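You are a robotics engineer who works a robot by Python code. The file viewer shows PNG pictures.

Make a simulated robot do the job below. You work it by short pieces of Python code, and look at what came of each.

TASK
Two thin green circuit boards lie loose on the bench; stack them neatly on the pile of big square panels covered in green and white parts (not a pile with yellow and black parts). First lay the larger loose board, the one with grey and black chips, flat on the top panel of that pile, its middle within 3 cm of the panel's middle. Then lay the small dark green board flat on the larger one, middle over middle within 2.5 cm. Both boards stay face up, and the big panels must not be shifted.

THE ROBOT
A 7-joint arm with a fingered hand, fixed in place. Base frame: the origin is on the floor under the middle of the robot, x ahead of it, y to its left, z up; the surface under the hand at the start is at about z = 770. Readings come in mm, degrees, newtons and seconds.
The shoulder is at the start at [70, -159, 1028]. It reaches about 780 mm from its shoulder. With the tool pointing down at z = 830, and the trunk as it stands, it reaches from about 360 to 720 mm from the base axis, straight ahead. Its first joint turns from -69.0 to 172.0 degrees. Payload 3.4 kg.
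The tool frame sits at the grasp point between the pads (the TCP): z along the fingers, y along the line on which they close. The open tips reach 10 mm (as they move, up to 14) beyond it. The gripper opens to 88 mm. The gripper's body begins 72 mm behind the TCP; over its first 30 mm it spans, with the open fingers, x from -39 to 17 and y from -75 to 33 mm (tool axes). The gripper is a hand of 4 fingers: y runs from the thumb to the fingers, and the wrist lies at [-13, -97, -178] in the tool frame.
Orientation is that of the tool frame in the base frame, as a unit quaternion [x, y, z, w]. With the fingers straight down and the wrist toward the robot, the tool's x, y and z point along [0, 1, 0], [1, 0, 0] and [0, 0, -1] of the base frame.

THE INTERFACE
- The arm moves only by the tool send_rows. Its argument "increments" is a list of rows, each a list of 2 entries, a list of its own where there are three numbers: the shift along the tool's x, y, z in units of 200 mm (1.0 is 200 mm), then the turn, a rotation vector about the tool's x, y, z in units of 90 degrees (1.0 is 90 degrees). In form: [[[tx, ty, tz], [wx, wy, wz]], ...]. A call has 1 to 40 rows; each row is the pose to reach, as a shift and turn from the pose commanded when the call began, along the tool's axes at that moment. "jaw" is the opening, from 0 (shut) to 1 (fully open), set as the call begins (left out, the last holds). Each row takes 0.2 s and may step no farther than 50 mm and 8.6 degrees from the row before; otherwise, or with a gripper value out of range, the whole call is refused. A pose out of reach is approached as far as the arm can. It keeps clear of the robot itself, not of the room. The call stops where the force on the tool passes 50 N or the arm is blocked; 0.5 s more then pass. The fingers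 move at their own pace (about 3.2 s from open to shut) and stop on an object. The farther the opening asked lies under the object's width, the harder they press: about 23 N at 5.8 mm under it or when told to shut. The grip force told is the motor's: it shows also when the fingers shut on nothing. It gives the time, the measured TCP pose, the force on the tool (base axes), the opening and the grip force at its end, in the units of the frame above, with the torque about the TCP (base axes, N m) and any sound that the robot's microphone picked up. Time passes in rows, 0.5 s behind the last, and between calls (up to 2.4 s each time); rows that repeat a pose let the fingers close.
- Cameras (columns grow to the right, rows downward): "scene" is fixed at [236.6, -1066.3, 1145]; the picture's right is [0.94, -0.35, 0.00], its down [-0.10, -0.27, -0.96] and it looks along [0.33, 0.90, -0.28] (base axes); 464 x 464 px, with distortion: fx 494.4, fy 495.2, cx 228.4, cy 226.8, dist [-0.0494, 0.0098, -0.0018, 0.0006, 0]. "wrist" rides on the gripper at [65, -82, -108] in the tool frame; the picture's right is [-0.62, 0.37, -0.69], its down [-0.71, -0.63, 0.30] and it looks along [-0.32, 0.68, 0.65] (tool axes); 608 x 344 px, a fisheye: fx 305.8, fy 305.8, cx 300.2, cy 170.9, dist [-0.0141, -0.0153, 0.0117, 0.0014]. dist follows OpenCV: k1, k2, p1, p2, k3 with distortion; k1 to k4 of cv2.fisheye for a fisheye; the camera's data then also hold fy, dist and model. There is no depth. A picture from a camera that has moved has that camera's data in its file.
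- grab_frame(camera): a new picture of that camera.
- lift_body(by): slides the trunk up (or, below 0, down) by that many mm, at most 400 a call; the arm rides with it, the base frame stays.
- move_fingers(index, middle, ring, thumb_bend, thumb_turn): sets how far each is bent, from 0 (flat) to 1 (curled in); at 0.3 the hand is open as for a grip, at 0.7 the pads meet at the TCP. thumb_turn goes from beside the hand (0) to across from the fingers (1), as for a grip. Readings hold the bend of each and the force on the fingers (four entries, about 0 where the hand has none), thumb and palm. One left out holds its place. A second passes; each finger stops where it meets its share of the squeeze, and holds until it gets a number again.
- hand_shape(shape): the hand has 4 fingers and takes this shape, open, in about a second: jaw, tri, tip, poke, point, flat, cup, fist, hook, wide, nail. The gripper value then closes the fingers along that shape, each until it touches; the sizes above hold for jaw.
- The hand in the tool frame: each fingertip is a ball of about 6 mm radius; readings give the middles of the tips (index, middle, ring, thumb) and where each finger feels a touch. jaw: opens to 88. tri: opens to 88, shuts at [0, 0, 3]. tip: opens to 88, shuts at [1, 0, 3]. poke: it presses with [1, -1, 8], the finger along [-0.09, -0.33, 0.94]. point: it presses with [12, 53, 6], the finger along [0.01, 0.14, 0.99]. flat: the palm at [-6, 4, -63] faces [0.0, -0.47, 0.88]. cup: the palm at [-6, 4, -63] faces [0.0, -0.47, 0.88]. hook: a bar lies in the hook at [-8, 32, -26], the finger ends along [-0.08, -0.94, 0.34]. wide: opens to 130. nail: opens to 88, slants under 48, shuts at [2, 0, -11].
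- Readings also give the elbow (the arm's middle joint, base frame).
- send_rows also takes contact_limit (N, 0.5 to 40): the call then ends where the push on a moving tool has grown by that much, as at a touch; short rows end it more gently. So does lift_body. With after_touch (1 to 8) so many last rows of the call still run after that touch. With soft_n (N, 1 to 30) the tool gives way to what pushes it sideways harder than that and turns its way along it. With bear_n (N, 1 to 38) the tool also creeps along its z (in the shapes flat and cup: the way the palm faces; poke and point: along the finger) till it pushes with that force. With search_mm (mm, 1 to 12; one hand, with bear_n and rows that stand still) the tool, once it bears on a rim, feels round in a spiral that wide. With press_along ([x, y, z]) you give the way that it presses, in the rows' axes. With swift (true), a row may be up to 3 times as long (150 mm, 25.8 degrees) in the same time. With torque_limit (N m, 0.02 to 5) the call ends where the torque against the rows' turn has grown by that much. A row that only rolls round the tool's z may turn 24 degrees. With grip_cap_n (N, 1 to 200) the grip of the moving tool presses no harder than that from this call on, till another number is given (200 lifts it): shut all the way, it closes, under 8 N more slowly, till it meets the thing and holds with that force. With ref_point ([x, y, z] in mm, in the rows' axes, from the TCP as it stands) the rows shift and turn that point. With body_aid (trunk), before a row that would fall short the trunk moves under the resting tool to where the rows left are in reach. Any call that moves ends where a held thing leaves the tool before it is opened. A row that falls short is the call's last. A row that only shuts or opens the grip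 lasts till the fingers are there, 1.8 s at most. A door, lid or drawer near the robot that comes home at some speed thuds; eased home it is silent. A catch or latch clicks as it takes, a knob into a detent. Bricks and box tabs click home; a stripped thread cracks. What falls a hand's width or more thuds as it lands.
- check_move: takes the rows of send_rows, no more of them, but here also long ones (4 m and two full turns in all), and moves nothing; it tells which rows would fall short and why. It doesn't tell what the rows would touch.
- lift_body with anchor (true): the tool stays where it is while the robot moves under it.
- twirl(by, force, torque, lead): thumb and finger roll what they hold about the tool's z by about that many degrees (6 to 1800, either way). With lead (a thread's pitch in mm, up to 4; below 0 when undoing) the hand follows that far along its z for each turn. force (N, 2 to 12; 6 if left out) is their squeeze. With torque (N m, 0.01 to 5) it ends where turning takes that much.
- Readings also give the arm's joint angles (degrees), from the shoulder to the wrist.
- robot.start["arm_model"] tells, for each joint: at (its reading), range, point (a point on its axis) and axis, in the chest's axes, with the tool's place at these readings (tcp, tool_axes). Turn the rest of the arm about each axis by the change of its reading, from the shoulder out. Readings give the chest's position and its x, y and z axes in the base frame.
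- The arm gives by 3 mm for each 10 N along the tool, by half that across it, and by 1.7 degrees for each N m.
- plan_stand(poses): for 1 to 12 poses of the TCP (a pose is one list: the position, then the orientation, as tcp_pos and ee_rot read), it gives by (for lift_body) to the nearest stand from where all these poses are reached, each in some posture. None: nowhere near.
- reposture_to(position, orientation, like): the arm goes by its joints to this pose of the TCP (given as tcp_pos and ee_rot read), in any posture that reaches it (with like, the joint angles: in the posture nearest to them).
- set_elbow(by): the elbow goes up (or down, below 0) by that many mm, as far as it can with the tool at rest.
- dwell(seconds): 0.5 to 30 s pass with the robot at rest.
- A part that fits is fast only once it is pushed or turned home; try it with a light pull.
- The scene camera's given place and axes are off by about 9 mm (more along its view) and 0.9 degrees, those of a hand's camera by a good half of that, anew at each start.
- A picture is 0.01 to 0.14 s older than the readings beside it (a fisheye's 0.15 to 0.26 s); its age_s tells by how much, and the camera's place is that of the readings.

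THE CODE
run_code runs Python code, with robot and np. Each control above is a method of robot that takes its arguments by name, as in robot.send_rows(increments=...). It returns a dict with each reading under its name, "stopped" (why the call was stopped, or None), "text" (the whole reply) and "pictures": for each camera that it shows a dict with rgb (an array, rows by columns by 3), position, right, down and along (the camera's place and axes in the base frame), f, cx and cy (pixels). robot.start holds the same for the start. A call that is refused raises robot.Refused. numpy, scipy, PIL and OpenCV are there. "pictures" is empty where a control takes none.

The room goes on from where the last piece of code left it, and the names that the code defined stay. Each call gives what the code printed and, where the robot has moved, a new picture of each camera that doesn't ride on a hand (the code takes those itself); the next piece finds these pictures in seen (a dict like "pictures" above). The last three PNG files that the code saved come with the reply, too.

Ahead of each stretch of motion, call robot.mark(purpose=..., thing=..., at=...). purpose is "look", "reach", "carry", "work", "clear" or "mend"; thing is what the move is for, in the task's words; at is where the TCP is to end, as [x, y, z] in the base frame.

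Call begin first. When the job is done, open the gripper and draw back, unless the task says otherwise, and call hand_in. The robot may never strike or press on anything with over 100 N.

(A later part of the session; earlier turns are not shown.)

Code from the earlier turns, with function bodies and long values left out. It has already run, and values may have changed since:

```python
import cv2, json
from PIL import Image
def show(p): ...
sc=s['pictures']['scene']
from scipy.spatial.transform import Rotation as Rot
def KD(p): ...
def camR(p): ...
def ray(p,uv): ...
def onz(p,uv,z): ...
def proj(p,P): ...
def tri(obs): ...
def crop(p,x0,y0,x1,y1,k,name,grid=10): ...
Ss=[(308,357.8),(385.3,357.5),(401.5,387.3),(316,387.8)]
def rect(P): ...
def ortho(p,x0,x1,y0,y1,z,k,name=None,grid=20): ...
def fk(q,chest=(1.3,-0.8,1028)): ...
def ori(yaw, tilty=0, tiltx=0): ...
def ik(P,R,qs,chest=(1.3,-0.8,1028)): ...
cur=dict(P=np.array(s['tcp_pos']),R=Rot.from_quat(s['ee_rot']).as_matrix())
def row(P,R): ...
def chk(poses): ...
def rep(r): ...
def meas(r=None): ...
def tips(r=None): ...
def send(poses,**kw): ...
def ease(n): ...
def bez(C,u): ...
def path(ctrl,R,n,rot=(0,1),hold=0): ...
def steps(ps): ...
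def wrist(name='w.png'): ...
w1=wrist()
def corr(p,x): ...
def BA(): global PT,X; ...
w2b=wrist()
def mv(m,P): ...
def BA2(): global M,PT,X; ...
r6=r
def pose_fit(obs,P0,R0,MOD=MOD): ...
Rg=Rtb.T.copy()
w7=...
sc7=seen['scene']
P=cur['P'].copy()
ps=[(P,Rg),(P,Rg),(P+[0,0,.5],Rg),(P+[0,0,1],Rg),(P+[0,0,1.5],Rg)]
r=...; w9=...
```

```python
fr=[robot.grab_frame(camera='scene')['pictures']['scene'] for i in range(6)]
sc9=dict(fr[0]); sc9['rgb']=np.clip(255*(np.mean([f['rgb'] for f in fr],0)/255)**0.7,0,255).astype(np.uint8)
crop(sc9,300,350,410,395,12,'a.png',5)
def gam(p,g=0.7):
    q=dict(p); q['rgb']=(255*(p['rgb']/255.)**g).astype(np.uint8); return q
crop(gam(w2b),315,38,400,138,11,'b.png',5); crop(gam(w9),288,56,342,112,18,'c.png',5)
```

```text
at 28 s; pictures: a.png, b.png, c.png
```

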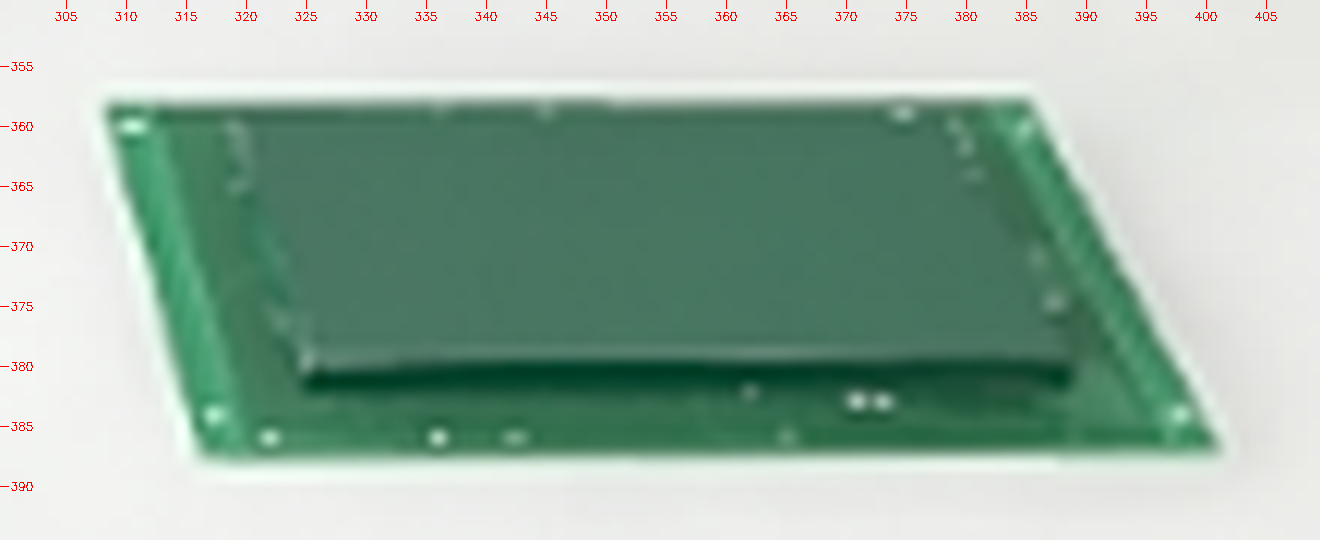

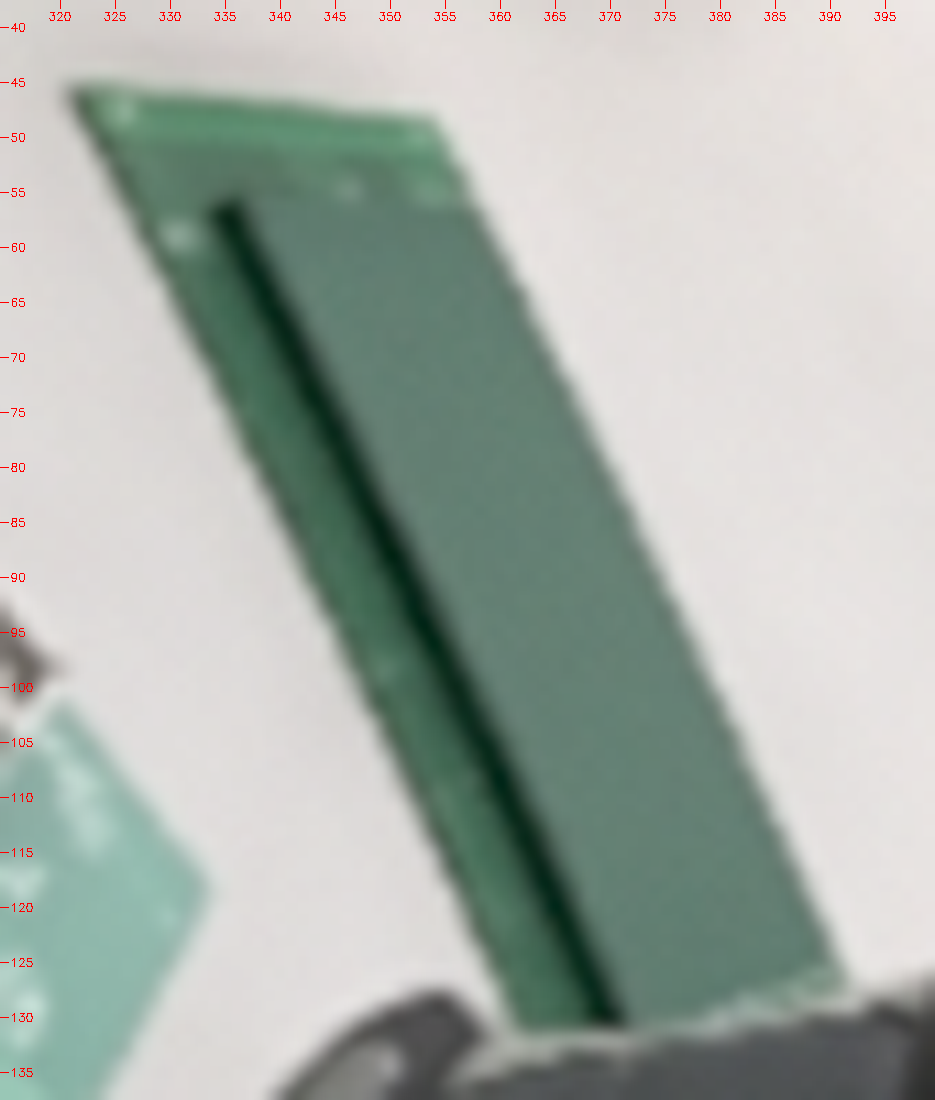

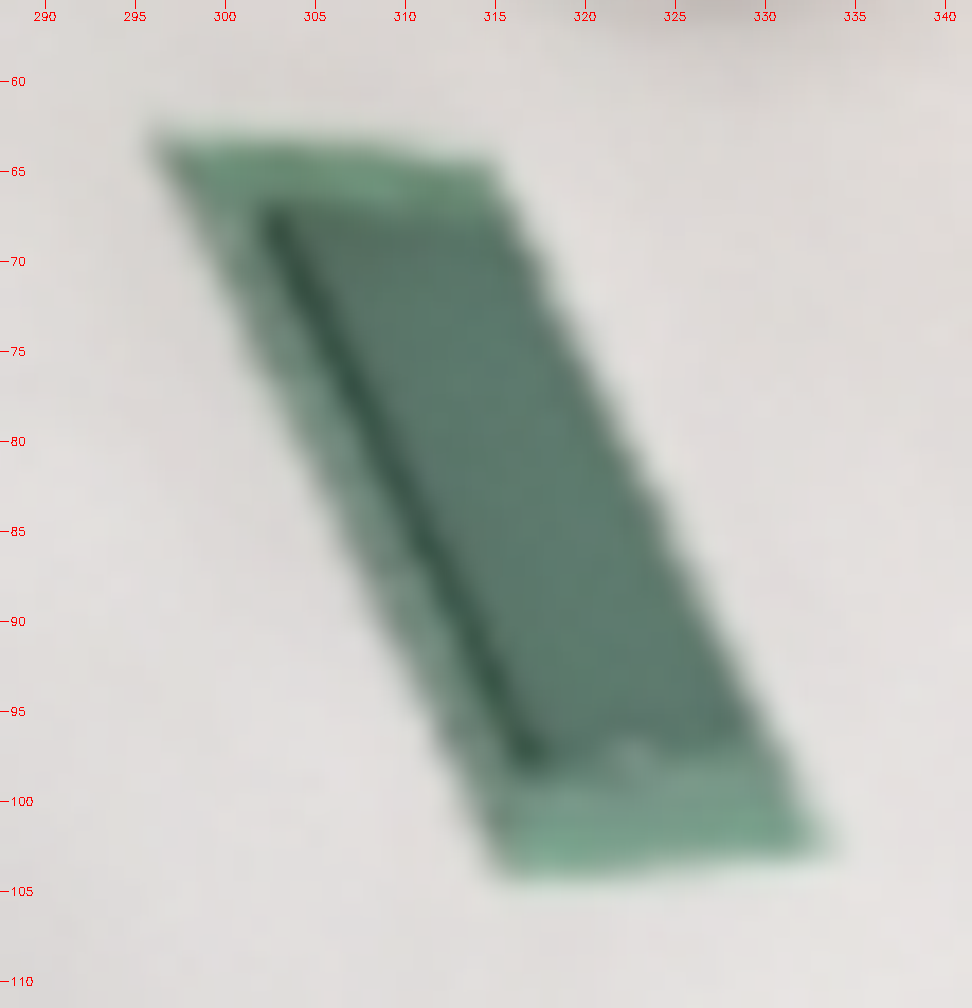

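```python
cs=corr(sc,X)
SC=np.array([onz(cs,a,771.6) for a in Ss]); rect(SC)
rect([onz(corr(w9,X),a,771.6) for a in [(315.2,104.6),(295.6,62.6),(315,64),(334,103.2)]])
Sc=SC.mean(0); Rs=Rot.from_euler('z',-21.3,degrees=True).as_matrix()
loc=lambda P:Rs.T@(P-Sc)
print([loc(p) for p in SC])
print('block foot',loc(onz(cs,(324.8,382.2),771.6)),loc(onz(cs,(388.6,381.9),771.6)))
for h in (3,3.5,4): print(h,loc(onz(cs,(324.8,379.7),771.6+h)),loc(onz(cs,(388.8,379.5),771.6+h)),loc(onz(corr(w2b,X),(336.3,55.3),771.6+h)))
print(loc(onz(corr(w2b,X),(333.5,56.6),771.6)),loc(onz(corr(w2b,X),(321,45),771.6)),loc(onz(corr(w1,X),(302,90.3),771.6)))
qq=np.array(r6['joint angles'])
for cz in (1028,960):
 for yaw in (-111,-105,-100):
  for ty in (15,18,21,24,27):
    q,e=ik(np.r_[Sc[:2],775],ori(yaw,ty),qq,(1.3,-.8,cz)); print(cz,yaw,ty,q,round(e,1))
```

```text
c [ 592.9 -586.4  771.6] sides [np.float64(110.7), np.float64(72.8), np.float64(110.6), np.float64(72.7)] ang [np.float64(-21.0), np.float64(-111.7), np.float64(159.0), np.float64(68.3)]
c [ 592.8 -590.   771.6] sides [np.float64(111.9), np.float64(74.2), np.float64(112.6), np.float64(74.6)] ang [np.float64(-23.0), np.float64(-111.3), np.float64(157.2), np.float64(68.1)]
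[array([-55.1,  36.1,   0. ]), array([55.6, 36.6,  0. ]), array([ 55. , -36.1,   0. ]), array([-55.6, -36.6,   0. ])]
block foot [-42.  -24.1   0. ] [ 42.  -23.9   0. ]
3 [-42. -23.   3.] [ 42.2 -22.9   3. ] [42.2 26.8  3. ]
3.5 [-42.1 -23.7   3.5] [ 42.  -23.7   3.5] [41.9 27.9  3.5]
4 [-42.3 -24.5   4. ] [ 41.7 -24.4   4. ] [41.6 28.9  4. ]
[42.4 27.6  0. ] [55.3 40.1  0. ] [43.  22.8  0. ]
1028 -111 15 [ 83.1  37.3  62.6  11.4  80.6  63.2 -78.4] 21.6
1028 -111 18 [ 82.8  37.3  61.4  11.4  81.3  61.  -76.3] 14.8
1028 -111 21 [ 82.4  37.4  61.   11.4  81.2  58.9 -74.1] 8.1
1028 -111 24 [ 82.1  37.3  59.1  11.5  82.4  56.6 -71.7] 1.7
1028 -111 27 [ 87.3  43.9  54.3  26.8  77.3  55.1 -59.9] 0.0
1028 -105 15 [ 83.1  38.   62.   11.4  82.6  59.6 -84.2] 14.6
1028 -105 18 [ 82.7  38.2  61.8  11.4  82.8  57.4 -82.4] 8.0
1028 -105 21 [ 82.4  38.3  60.3  11.5  84.   55.  -80.4] 1.5
1028 -105 24 [ 87.7  45.2  55.3  27.3  78.9  53.2 -68.5] 0.0
1028 -105 27 [ 90.2  48.8  53.5  35.1  74.1  51.4 -60.9] 0.0
1028 -100 15 [ 82.9  38.7  62.9  11.4  83.5  56.8 -89.5] 9.5
1028 -100 18 [ 82.6  39.   61.9  11.5  84.8  54.4 -87.9] 3.0
1028 -100 21 [ 86.9  44.9  57.   24.5  81.5  52.2 -78. ] 0.0
1028 -100 24 [ 89.9  49.   54.7  33.4  77.   50.1 -70. ] 0.0
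1028 -100 27 [ 91.6  51.9  53.6  39.3  72.5  48.2 -63.5] 0.0
960 -111 15 [ 91.1  37.5  61.2  11.4  80.1  69.  -83. ] 16.3
960 -111 18 [ 90.8  37.6  60.6  11.4  80.5  67.  -81.1] 9.2
960 -111 21 [ 90.7  37.7  58.9  11.5  81.9  64.8 -79.1] 2.1
960 -111 24 [ 96.1  44.5  54.6  27.3  78.   63.5 -68.4] 0.0
960 -111 27 [ 99.   48.5  53.2  36.   73.7  62.2 -61.2] 0.0
960 -105 15 [ 91.1  38.3  61.5  11.4  81.5  65.7 -88.9] 9.4
960 -105 18 [ 91.   38.5  60.   11.5  83.1  63.5 -87.3] 2.4
960 -105 21 [ 96.3  45.4  55.7  26.9  79.5  61.9 -76.9] 0.0
960 -105 24 [ 99.3  49.5  54.1  35.8  75.4  60.3 -69.8] 0.0
960 -105 27 [101.1  52.6  53.4  42.   71.4  58.8 -64. ] 0.0
960 -100 15 [ 91.2  39.1  61.4  11.4  83.4  63.  -94.2] 4.2
960 -100 18 [ 95.2  44.5  57.3  23.2  81.8  61.1 -86.2] 0.0
960 -100 21 [ 98.8  49.3  55.2  33.5  77.8  59.2 -78.5] 0.0
960 -100 24 [100.9  52.7  54.3  40.2  74.1  57.4 -72.7] 0.0
960 -100 27 [102.3  55.5  54.   45.4  70.3  55.8 -67.4] 0.0
at 28 s; pictures: none, as the robot has not moved
```

```python
robot.mark(purpose='reach',thing='the small dark green board',at=[593,-586,776])
r=robot.hand_shape(shape='nail'); rep(r); print(tips()); r10=r
w10=wrist(); sc10=robot.grab_frame(camera='scene')['pictures']['scene']; crop(gam(sc10),165,80,235,155,13,'a.png',5)
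print(proj(corr(sc10,X),tips()))
```

```text
{'stopped': None, 'time': 29.1, 'tcp_pos': [546.4, -59.0, 1028.9], 'ee_rot': [0.997, 0.065, 0.031, 0.001], 'contact_force': [-0.4, -0.3, 0.0], 'ft_torque': [0.01, -0.01, 0.02], 'gripper_width': 78.8, 'grasp_force': 0.0, 'shape': 'nail', 'bend': [0.32, 0.9, 0.95, 0.32, 1.0], 'finger forces': [0.1, 0.0, 0.1, 0.0, 0.0, 0.1], 'fingertips': [[0.6, 48.6, 1.5], [-7.1, -2.8, -36.2], [-21.2, -6.2, -47.0], [0.2, -49.8, 1.0]], 'joint angles': [134.1, 3.1, 50.8, 65.1, 111.7, 103.7, -55.8], 'elbow': [284.4, -151.0, 1211.2], 'chest position': [1.2, -1.0, 1027.7]}
[[ 553.4 -107.1 1027.7]
 [ 536.8  -57.2 1064.6]
 [ 521.7  -55.7 1074.5]
 [ 540.2   -9.6 1027.6]]
[[208.9 143. ]
 [193.6 123.1]
 [186.4 118.4]
 [189.  138.5]]
at 29 s; pictures: scene, w.png, a.png
```

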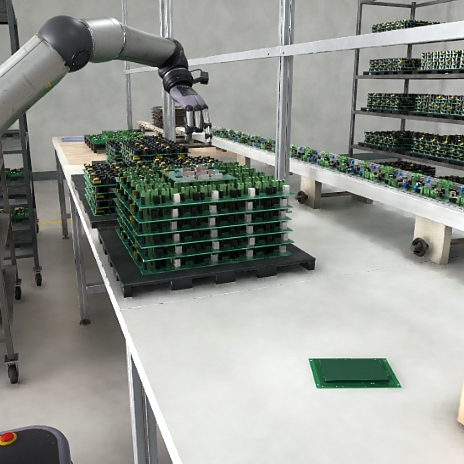

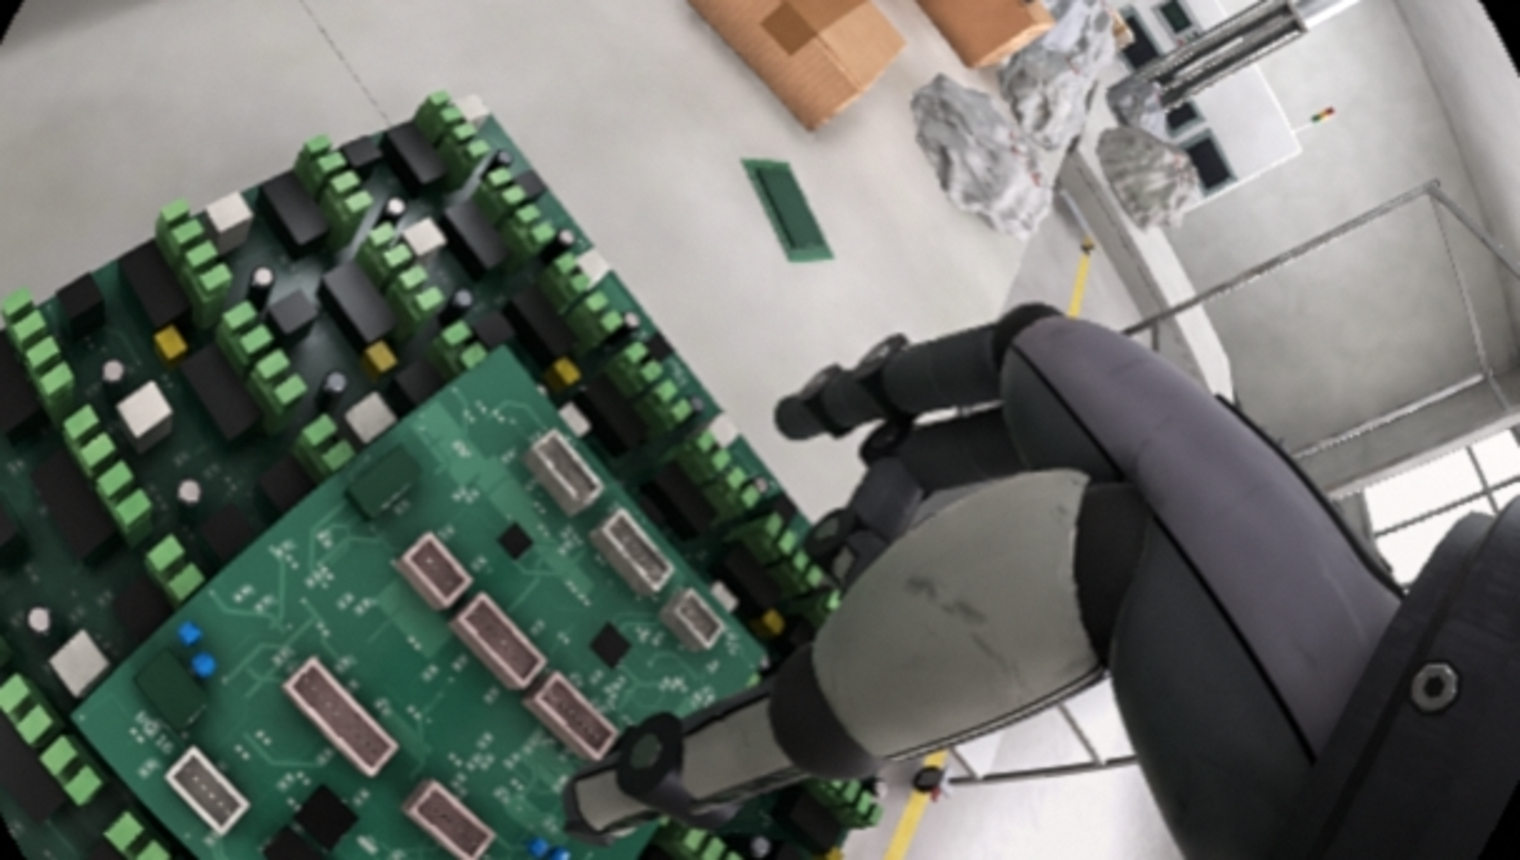

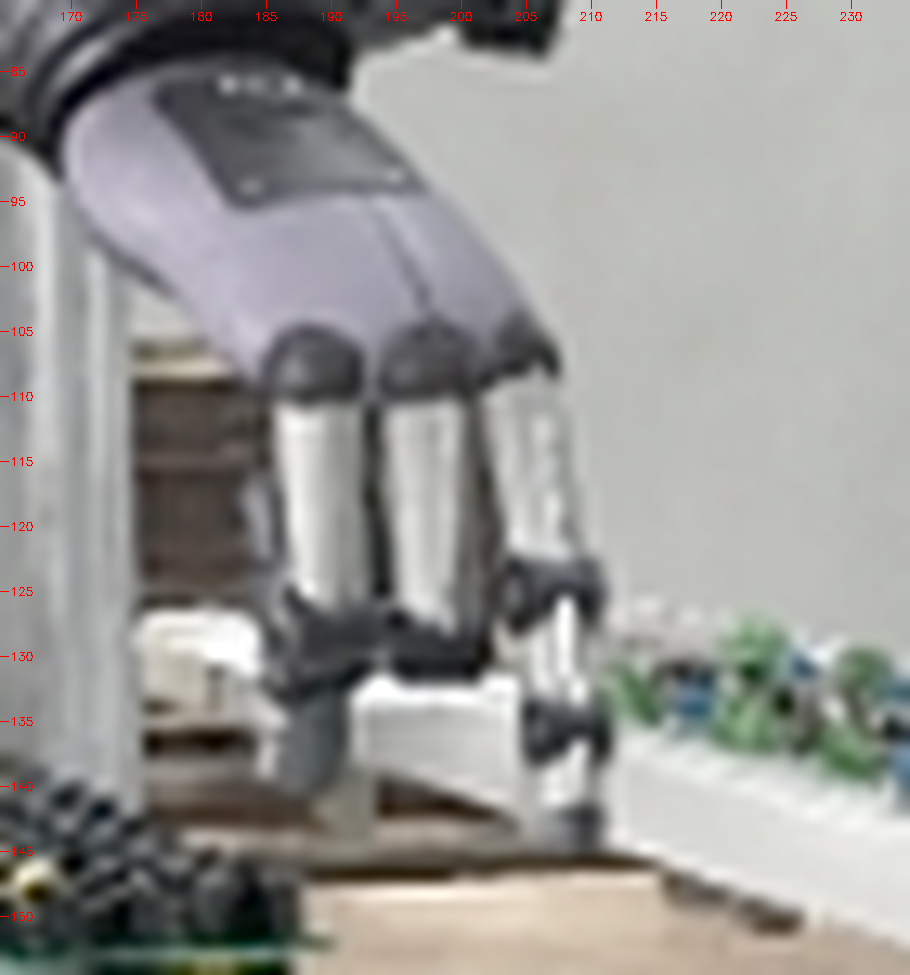

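```python
print(onz(cs,(458,422),770))
RS=ori(-106.5,24)
ps=path([[545,-300,1050],[575,-560,960],[591,-585.5,806]],RS,22,hold=1); print(steps(ps))
t=chk(ps+[(np.array([593,-586.5,772]),RS)]); print(t)
if t.startswith('every'):
    r=send(ps,jaw=0.66); r11=r; print(tips()); w11=wrist()
    sc11=robot.grab_frame(camera='scene')['pictures']['scene']; crop(gam(sc11),270,270,420,400,7,'b.png')
    ortho(gam(corr(w11,X)),510,680,-660,-500,771.6,6,'a.png',10)
```

```text
[ 648.  -719.2  770. ]
(np.float64(46.9999780256992), np.float64(2.23486057115))
every row is in reach
fingertips at the last pose, as now bent (base frame): [[579.0, -635.0, 771.0], [572.0, -577.0, 805.0], [557.0, -570.0, 807.0], [608.0, -539.0, 772.0]]
{'stopped': None, 'time': 34.2, 'tcp_pos': [589.3, -585.0, 805.6], 'ee_rot': [0.968, -0.14, 0.205, 0.031], 'contact_force': [-0.7, 0.2, -0.1], 'ft_torque': [-0.04, -0.02, 0.01], 'gripper_width': 57.7, 'grasp_force': 0.1, 'shape': 'nail', 'bend': [0.47, 0.93, 0.95, 0.38, 1.0], 'finger forces': [0.0, 0.0, 0.0, 0.0, 0.0, 0.1], 'fingertips': [[0.0, 35.7, -4.4], [-7.5, -3.6, -39.6], [-21.1, -5.9, -45.3], [-0.6, -35.2, -5.3]], 'joint angles': [100.3, 44.5, 33.2, 35.0, 91.4, 53.4, -64.6], 'elbow': [281.5, -345.0, 1040.3], "joints allow a turn about the tool's z of": [0.0, -110.0], 'chest position': [0.8, -2.4, 1026.8]}
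[[ 577.5 -618.7  809.7]
 [ 568.4 -575.   838.7]
 [ 554.9 -568.6  838.4]
 [ 596.7 -550.5  810.1]]
at 34 s; pictures: scene, w.png, b.png, a.png
```

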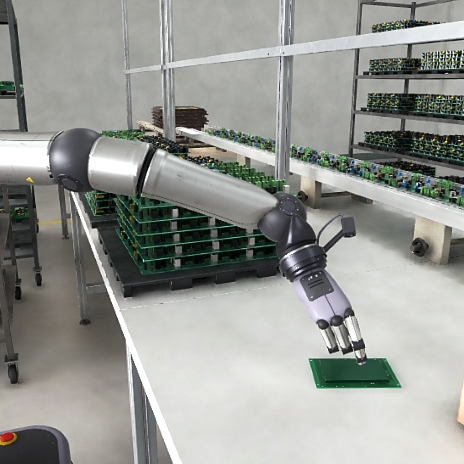

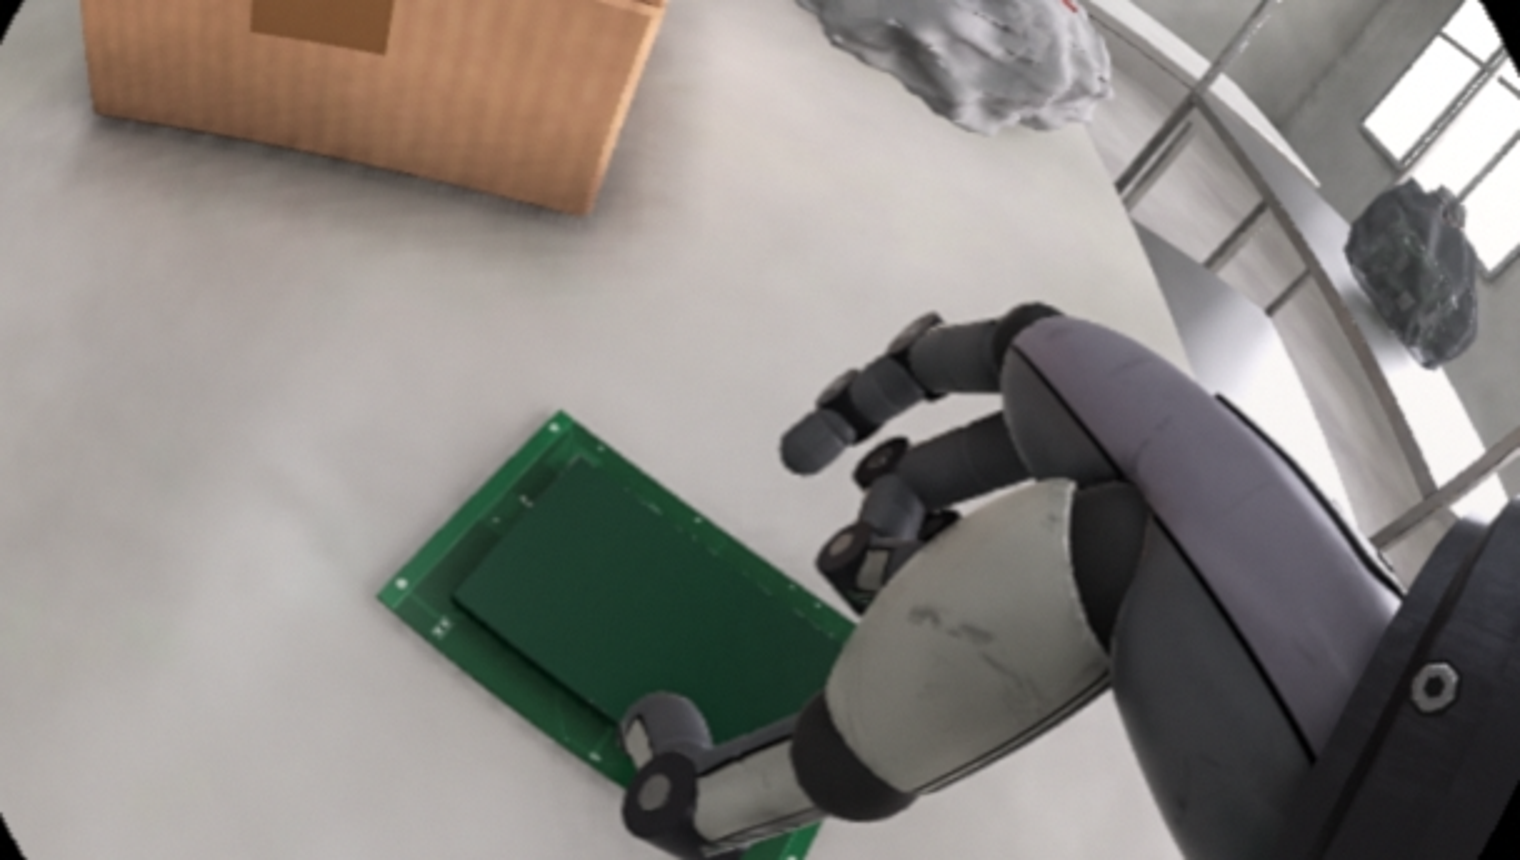

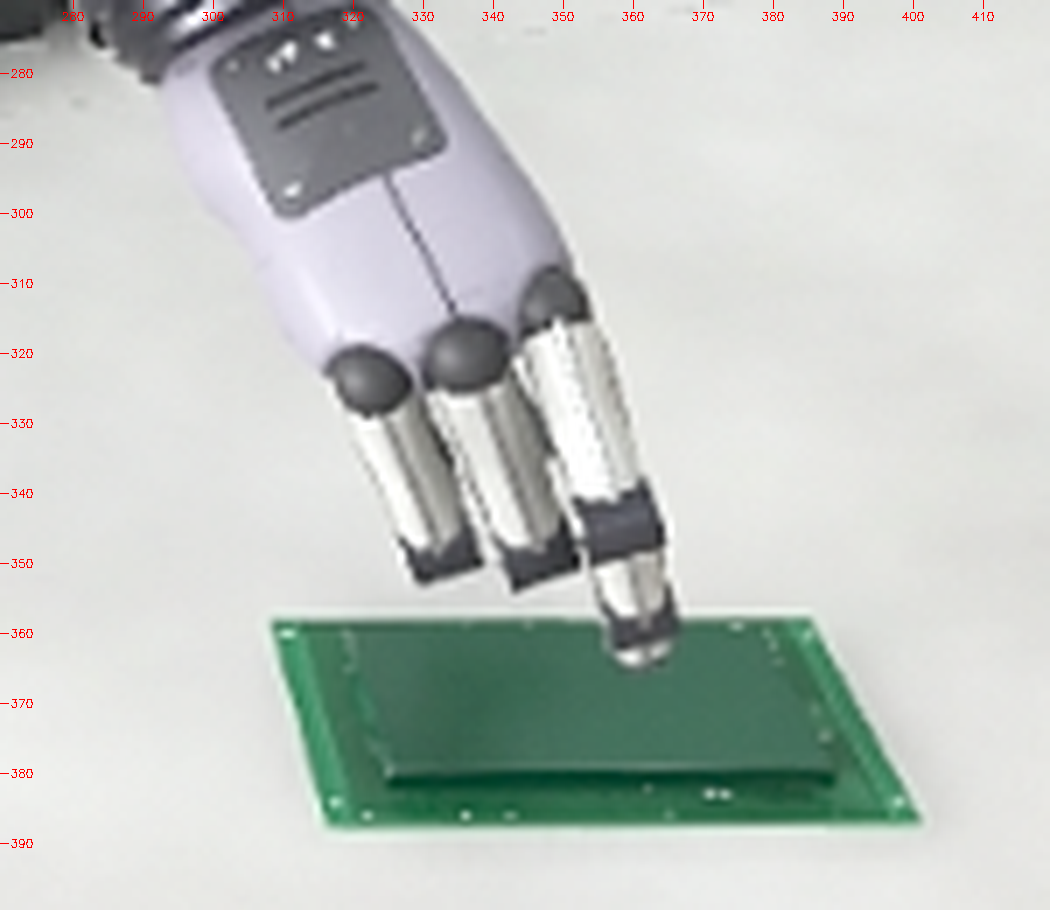

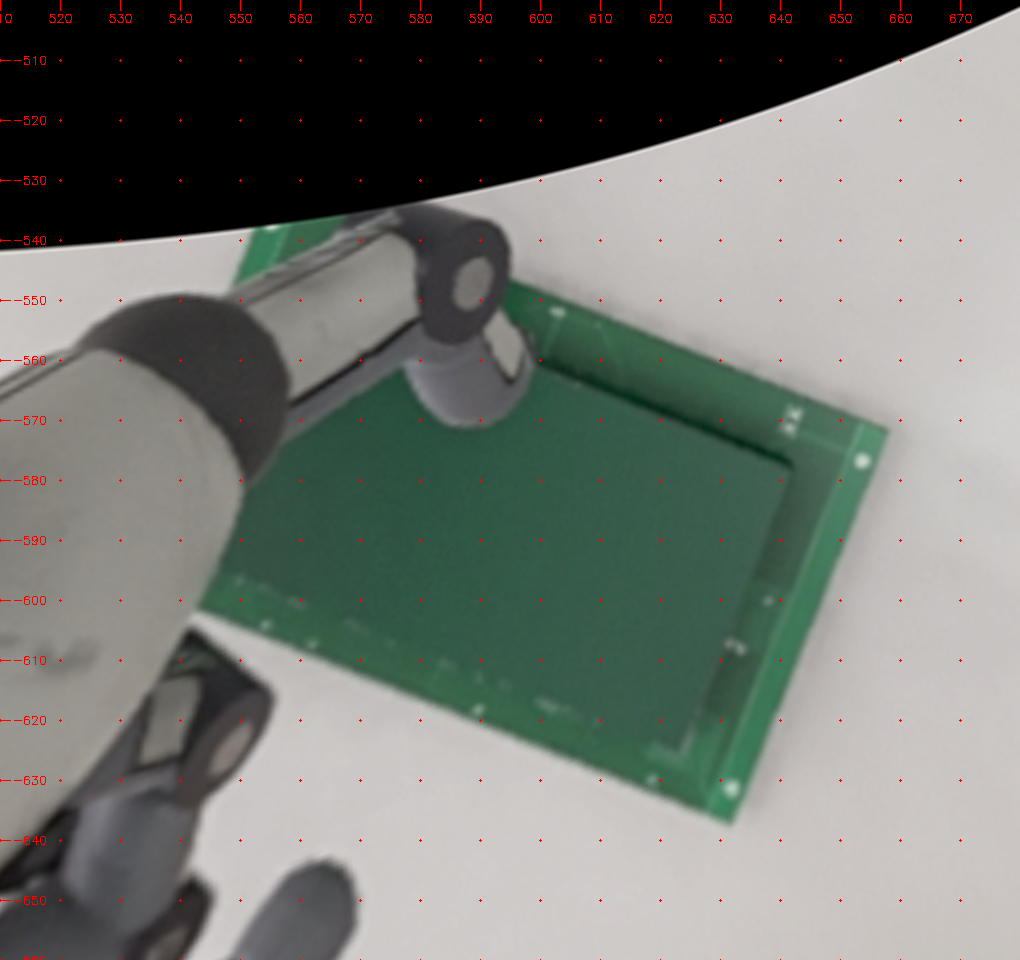

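```python
crop(gam(w11,0.5),235,265,305,344,12,'a.png',5); crop(gam(w11,0.5),300,120,390,200,11,'b.png',5)
Sc=np.array([593.7,-585.0,771.6])
print([loc(t) for t in tips()], proj(corr(w11,X),tips()), proj(cs,tips()))
```

```text
[array([ -2.9, -37.3,  38.1]), array([-27.2,   0.2,  67.1]), array([-42.1,   1.2,  66.8]), array([-9.7, 33.3, 38.5])] [[321.9 181.1]
 [364.9 232.8]
 [390.9 253.8]
 [269.5 292. ]] [[359.4 361.3]
 [335.8 326.7]
 [324.4 326.5]
 [342.1 334. ]]
at 34 s; pictures: a.png, b.png
```

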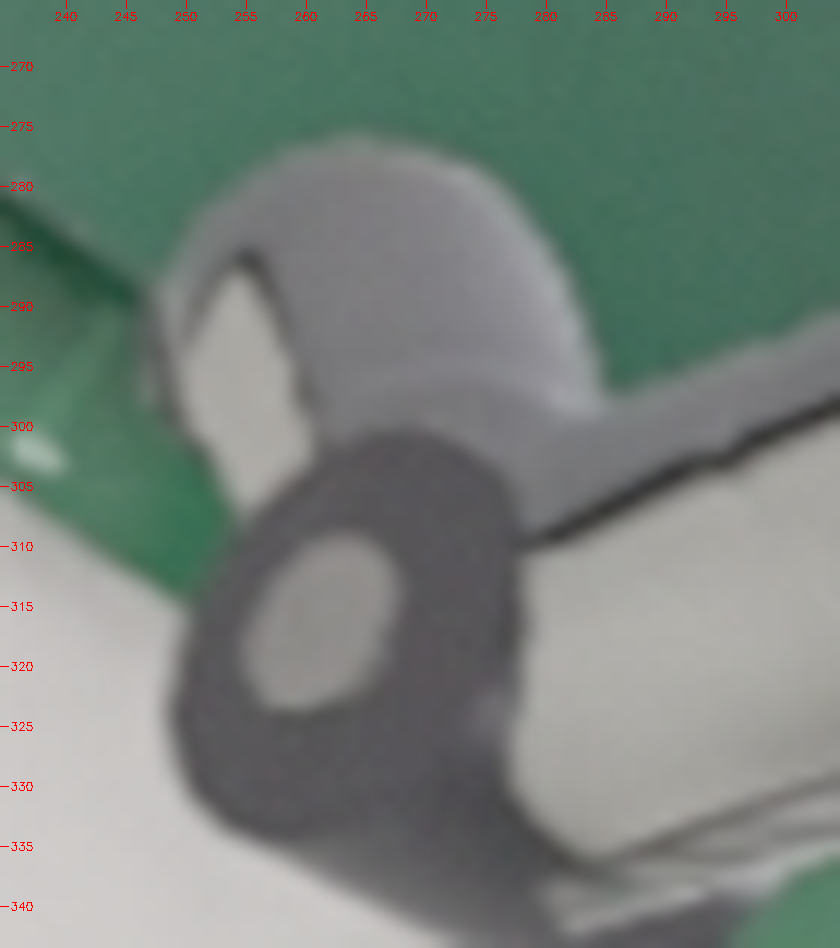

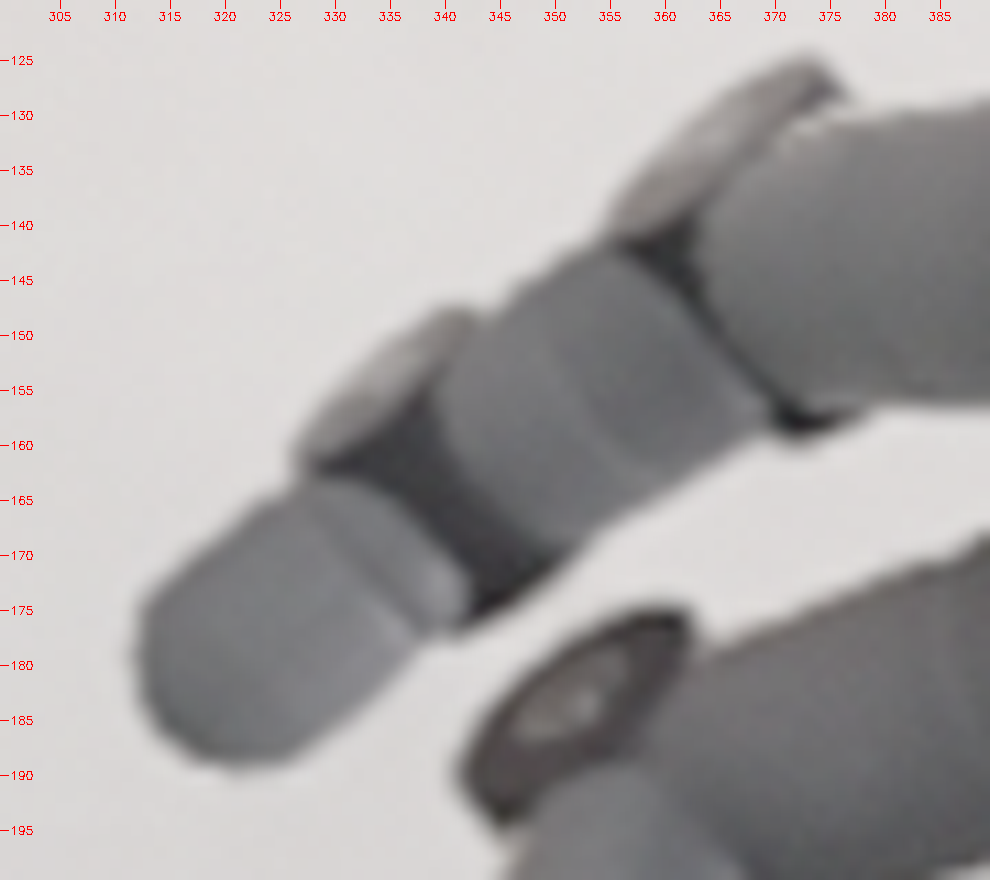

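```python
def tool_pt(p,r,uv,x):
    P,R=meas(r); o,d=ray(corr(p,X),uv); o=R.T@(o-P); d=R.T@d; return o+d*(x-o[0])/d[0]
for x in (6,7.5,9): print('thumb DIP',tool_pt(w11,r11,(261,316),x),'index DIP',tool_pt(w11,r11,(334,155),x))
print('thumb tip',tool_pt(w11,r11,(265.5,294),0),tool_pt(w11,r11,(265.5,294),1),'index tip',tool_pt(w11,r11,(322,178.5),0),tool_pt(w11,r11,(322,178.5),1))
print('thumb nail',tool_pt(w11,r11,(246.5,288.5),4),tool_pt(w11,r11,(246.5,298),4))
print('side plate',tool_pt(w11,r11,(254,288),6.5),tool_pt(w11,r11,(257.5,304),6.5))
for yaw,ty in ((-111.3,26),(-111.3,27),(-109,25),(-108,24.5)):
    q,e=ik(np.array([595.3,-585.6,775]),ori(yaw,ty),np.array(r11['joint angles'])); print(yaw,ty,q,round(e,1),chk([([595.3,-585.6,773],ori(yaw,ty))])[:120])
```

```text
thumb DIP [  6.  -50.3 -17.4] index DIP [  6.   47.7 -13.3]
thumb DIP [  7.5 -51.  -19.7] index DIP [  7.5  44.6 -15.6]
thumb DIP [  9.  -51.8 -21.9] index DIP [  9.   41.5 -17.9]
thumb tip [  0.  -36.6  -4.2] [  1.  -37.3  -5.7] index tip [ 0.  38.3 -3.4] [ 1.  36.6 -4.9]
thumb nail [  4.  -36.4   5.3] [  4.  -41.4   1.4]
side plate [  6.5 -37.8  -4.4] [  6.5 -45.5 -12.4]
-111.3 26 [ 86.6  38.   38.1  17.9  97.4  53.  -65.7] 0.0 every row is in reach
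fingertips at the last pose, as now bent (base frame): [[580.0, -617.0, 778.0], [573.0, -574.0, 80
-111.3 27 [ 89.4  39.8  36.   23.5  95.1  51.8 -61.2] 0.0 every row is in reach
fingertips at the last pose, as now bent (base frame): [[580.0, -617.0, 778.0], [573.0, -574.0, 80
-109 25 [ 87.7  39.1  38.   19.8  97.2  52.  -67.7] 0.0 every row is in reach
fingertips at the last pose, as now bent (base frame): [[581.0, -618.0, 778.0], [573.0, -575.0, 80
-108 24.5 [ 87.9  39.3  38.2  20.   97.4  51.7 -69.1] 0.0 every row is in reach
fingertips at the last pose, as now bent (base frame): [[582.0, -618.0, 778.0], [574.0, -575.0, 80
at 34 s; pictures: scene
```

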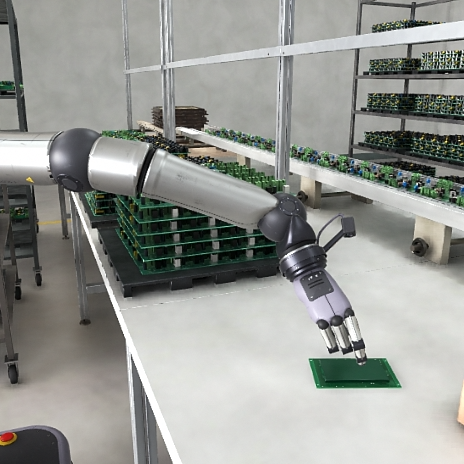

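```python
print('middle PIP +x end',[tool_pt(w11,r11,(352,184),x) for x in (-2,-4,-6)])
print('middle DIP +x end',[tool_pt(w11,r11,(336,218),x) for x in (0,-2,-4)])
P,R=meas(r11)
def tool_y(p,uv,y):
    o,d=ray(corr(p,X),uv); o=R.T@(o-P); d=R.T@d; return o+d*(y-o[1])/d[1]
for y in (22,26,30): print(y,'mid',tool_y(sc11,(343,354),y),tool_y(sc11,(352.5,351),y),'ring',tool_y(sc11,(329.3,353),y),tool_y(sc11,(338.5,350),y))
print('nail',tool_y(sc11,(361.5,365),38))
```

```text
middle PIP +x end [array([ -2. ,  26.1, -27.1]), array([ -4. ,  29.1, -24.7]), array([ -6. ,  32.1, -22.4])]
middle DIP +x end [array([  0. ,   1.6, -27.5]), array([ -2. ,   4. , -25.1]), array([ -4. ,   6.4, -22.7])]
22 mid [-14.5  22.  -14.5] [ -1.8  22.  -12.9] ring [-30.1  22.  -24. ] [-17.8  22.  -22.6]
26 mid [-14.8  26.  -17.2] [ -2.2  26.  -15.7] ring [-30.3  26.  -26.7] [-18.1  26.  -25.3]
30 mid [-15.1  30.  -20. ] [ -2.6  30.  -18.5] ring [-30.5  30.  -29.4] [-18.4  30.  -28.1]
nail [ 0.5 38.   0.2]
at 34 s; pictures: none, as the robot has not moved
```

```python
RS=ori(-111.4,26.8)
robot.mark(purpose='reach',thing='the small dark green board',at=[594,-585,775])
r=send(path([[594.5,-585.4,797],[595,-585.4,786]],RS,6,hold=1),jaw=0.79); r12=r
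print([loc(t) for t in tips()]); w12=wrist()
sc12=robot.grab_frame(camera='scene')['pictures']['scene']; crop(gam(sc12),290,310,420,400,8,'b.png')
a=ortho(gam(corr(w12,X)),510,680,-660,-500,771.6,6,None,10)
for t in tips()[[0,3]]: cv2.circle(a,(int((t[0]-510)*6),int((-500-t[1])*6)),6,(255,255,0),1)
Image.fromarray(a).save('a.png')
```

```text
{'stopped': None, 'time': 35.7, 'tcp_pos': [594.2, -586.3, 785.6], 'ee_rot': [0.956, -0.181, 0.228, 0.044], 'contact_force': [-0.1, -0.5, -0.5], 'ft_torque': [0.0, -0.01, -0.01], 'gripper_width': 69.8, 'grasp_force': 0.1, 'shape': 'nail', 'bend': [0.38, 0.93, 0.95, 0.39, 1.0], 'finger forces': [0.0, 0.0, 0.0, 0.1, 0.1, 0.0], 'fingertips': [[-0.1, 40.6, 1.7], [-7.5, -3.6, -39.6], [-21.1, -5.9, -45.3], [-0.3, -42.0, 3.4]], 'joint angles': [93.9, 41.2, 34.2, 28.6, 93.0, 53.1, -59.1], 'elbow': [293.4, -331.1, 1019.8], "joints allow a turn about the tool's z of": [0.0, -90.0], 'chest position': [0.9, -2.3, 1026.8]}
[array([  1.5, -41.6,  12.5]), array([-23.6,   2.7,  45.9]), array([-38.3,   5. ,  44.9]), array([ 2.3, 41. , 10.8])]
at 36 s; pictures: scene, w.png, b.png, a.png
```

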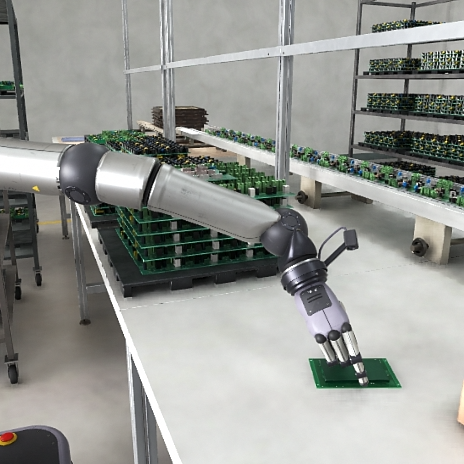

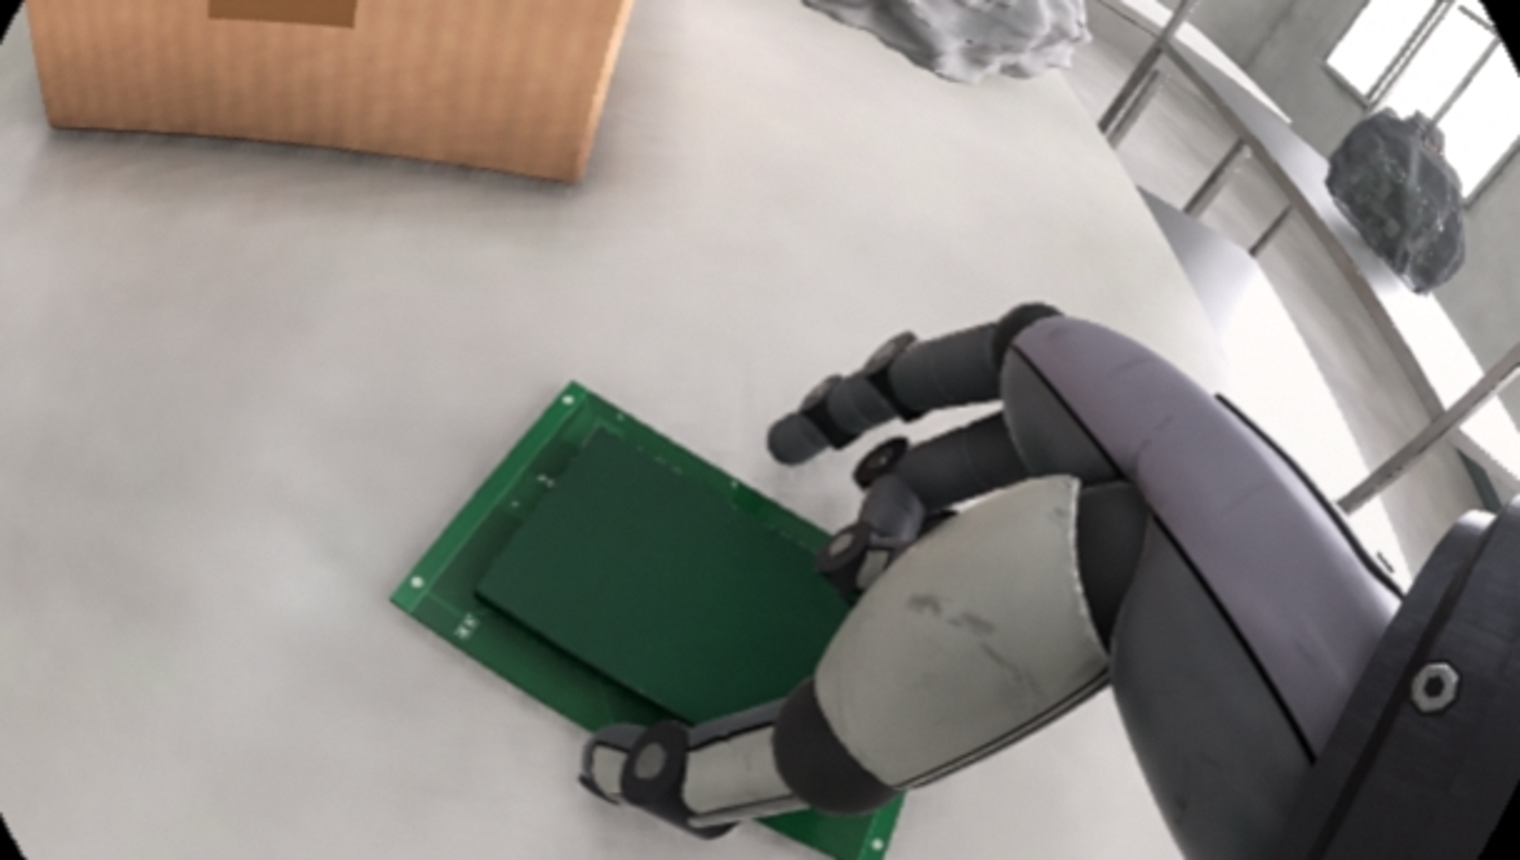

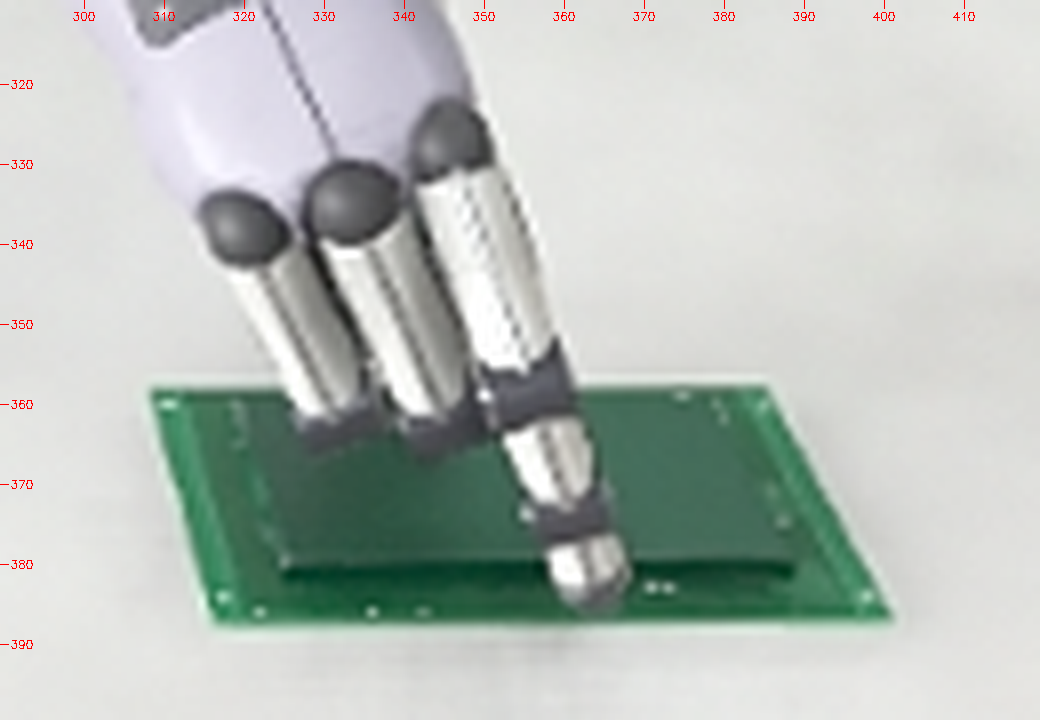

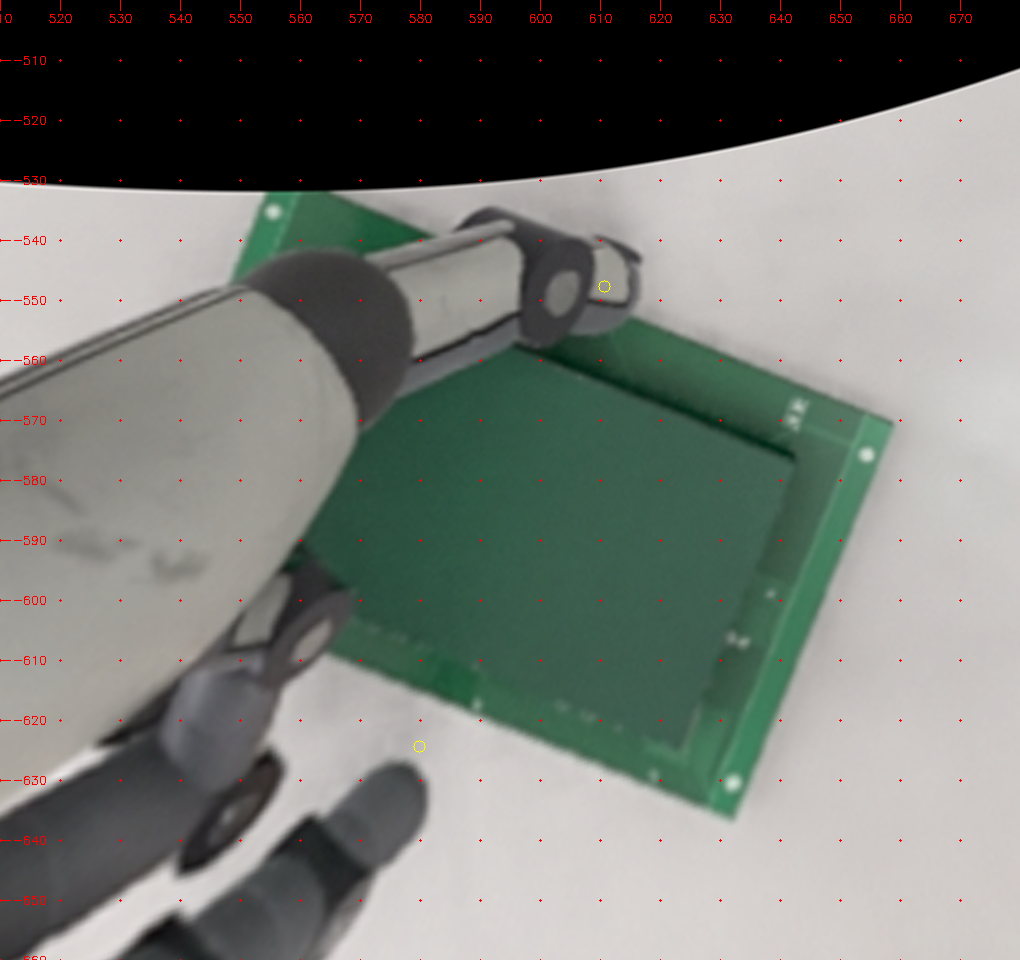

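```python
Sc=np.array([594.1,-584.2,771.6])
RS=ori(-111.5,27.2)
r=send(path([[597.4,-584.6,779]],RS,5,hold=1),jaw=0.565); r13=r
print([loc(t) for t in tips()]); w13=wrist()
sc13=robot.grab_frame(camera='scene')['pictures']['scene']; crop(gam(sc13),290,310,420,400,8,'b.png')
a=ortho(gam(corr(w13,X)),510,680,-660,-500,771.6,6,None,10)
for t in tips()[[0,3]]: cv2.circle(a,(int((t[0]-510)*6),int((-500-t[1])*6)),6,(255,255,0),1)
Image.fromarray(a).save('a.png')
```

```text
{'stopped': None, 'time': 37.2, 'tcp_pos': [595.7, -584.5, 780.0], 'ee_rot': [0.955, -0.181, 0.231, 0.045], 'contact_force': [-0.6, 0.5, 0.5], 'ft_torque': [0.02, -0.03, -0.03], 'gripper_width': 50.2, 'grasp_force': 0.2, 'shape': 'nail', 'bend': [0.55, 0.93, 0.95, 0.38, 1.0], 'finger forces': [0.0, 0.0, 0.0, 0.0, 0.0, 0.0], 'fingertips': [[0.2, 29.7, -8.6], [-7.5, -3.6, -39.6], [-21.0, -5.8, -46.9], [0.0, -29.5, -10.4]], 'joint angles': [91.9, 40.3, 34.9, 26.5, 93.6, 52.4, -59.2], 'elbow': [295.1, -327.7, 1013.7], "joints allow a turn about the tool's z of": [0.0, -80.0], 'chest position': [0.8, -2.3, 1026.8]}
[array([ -2.3, -29.4,  16.2]), array([-23.2,   4.1,  40.2]), array([-38.5,   6.3,  40.5]), array([-3.1, 29.8, 17.6])]
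at 37 s; pictures: scene, w.png, b.png, a.png
```

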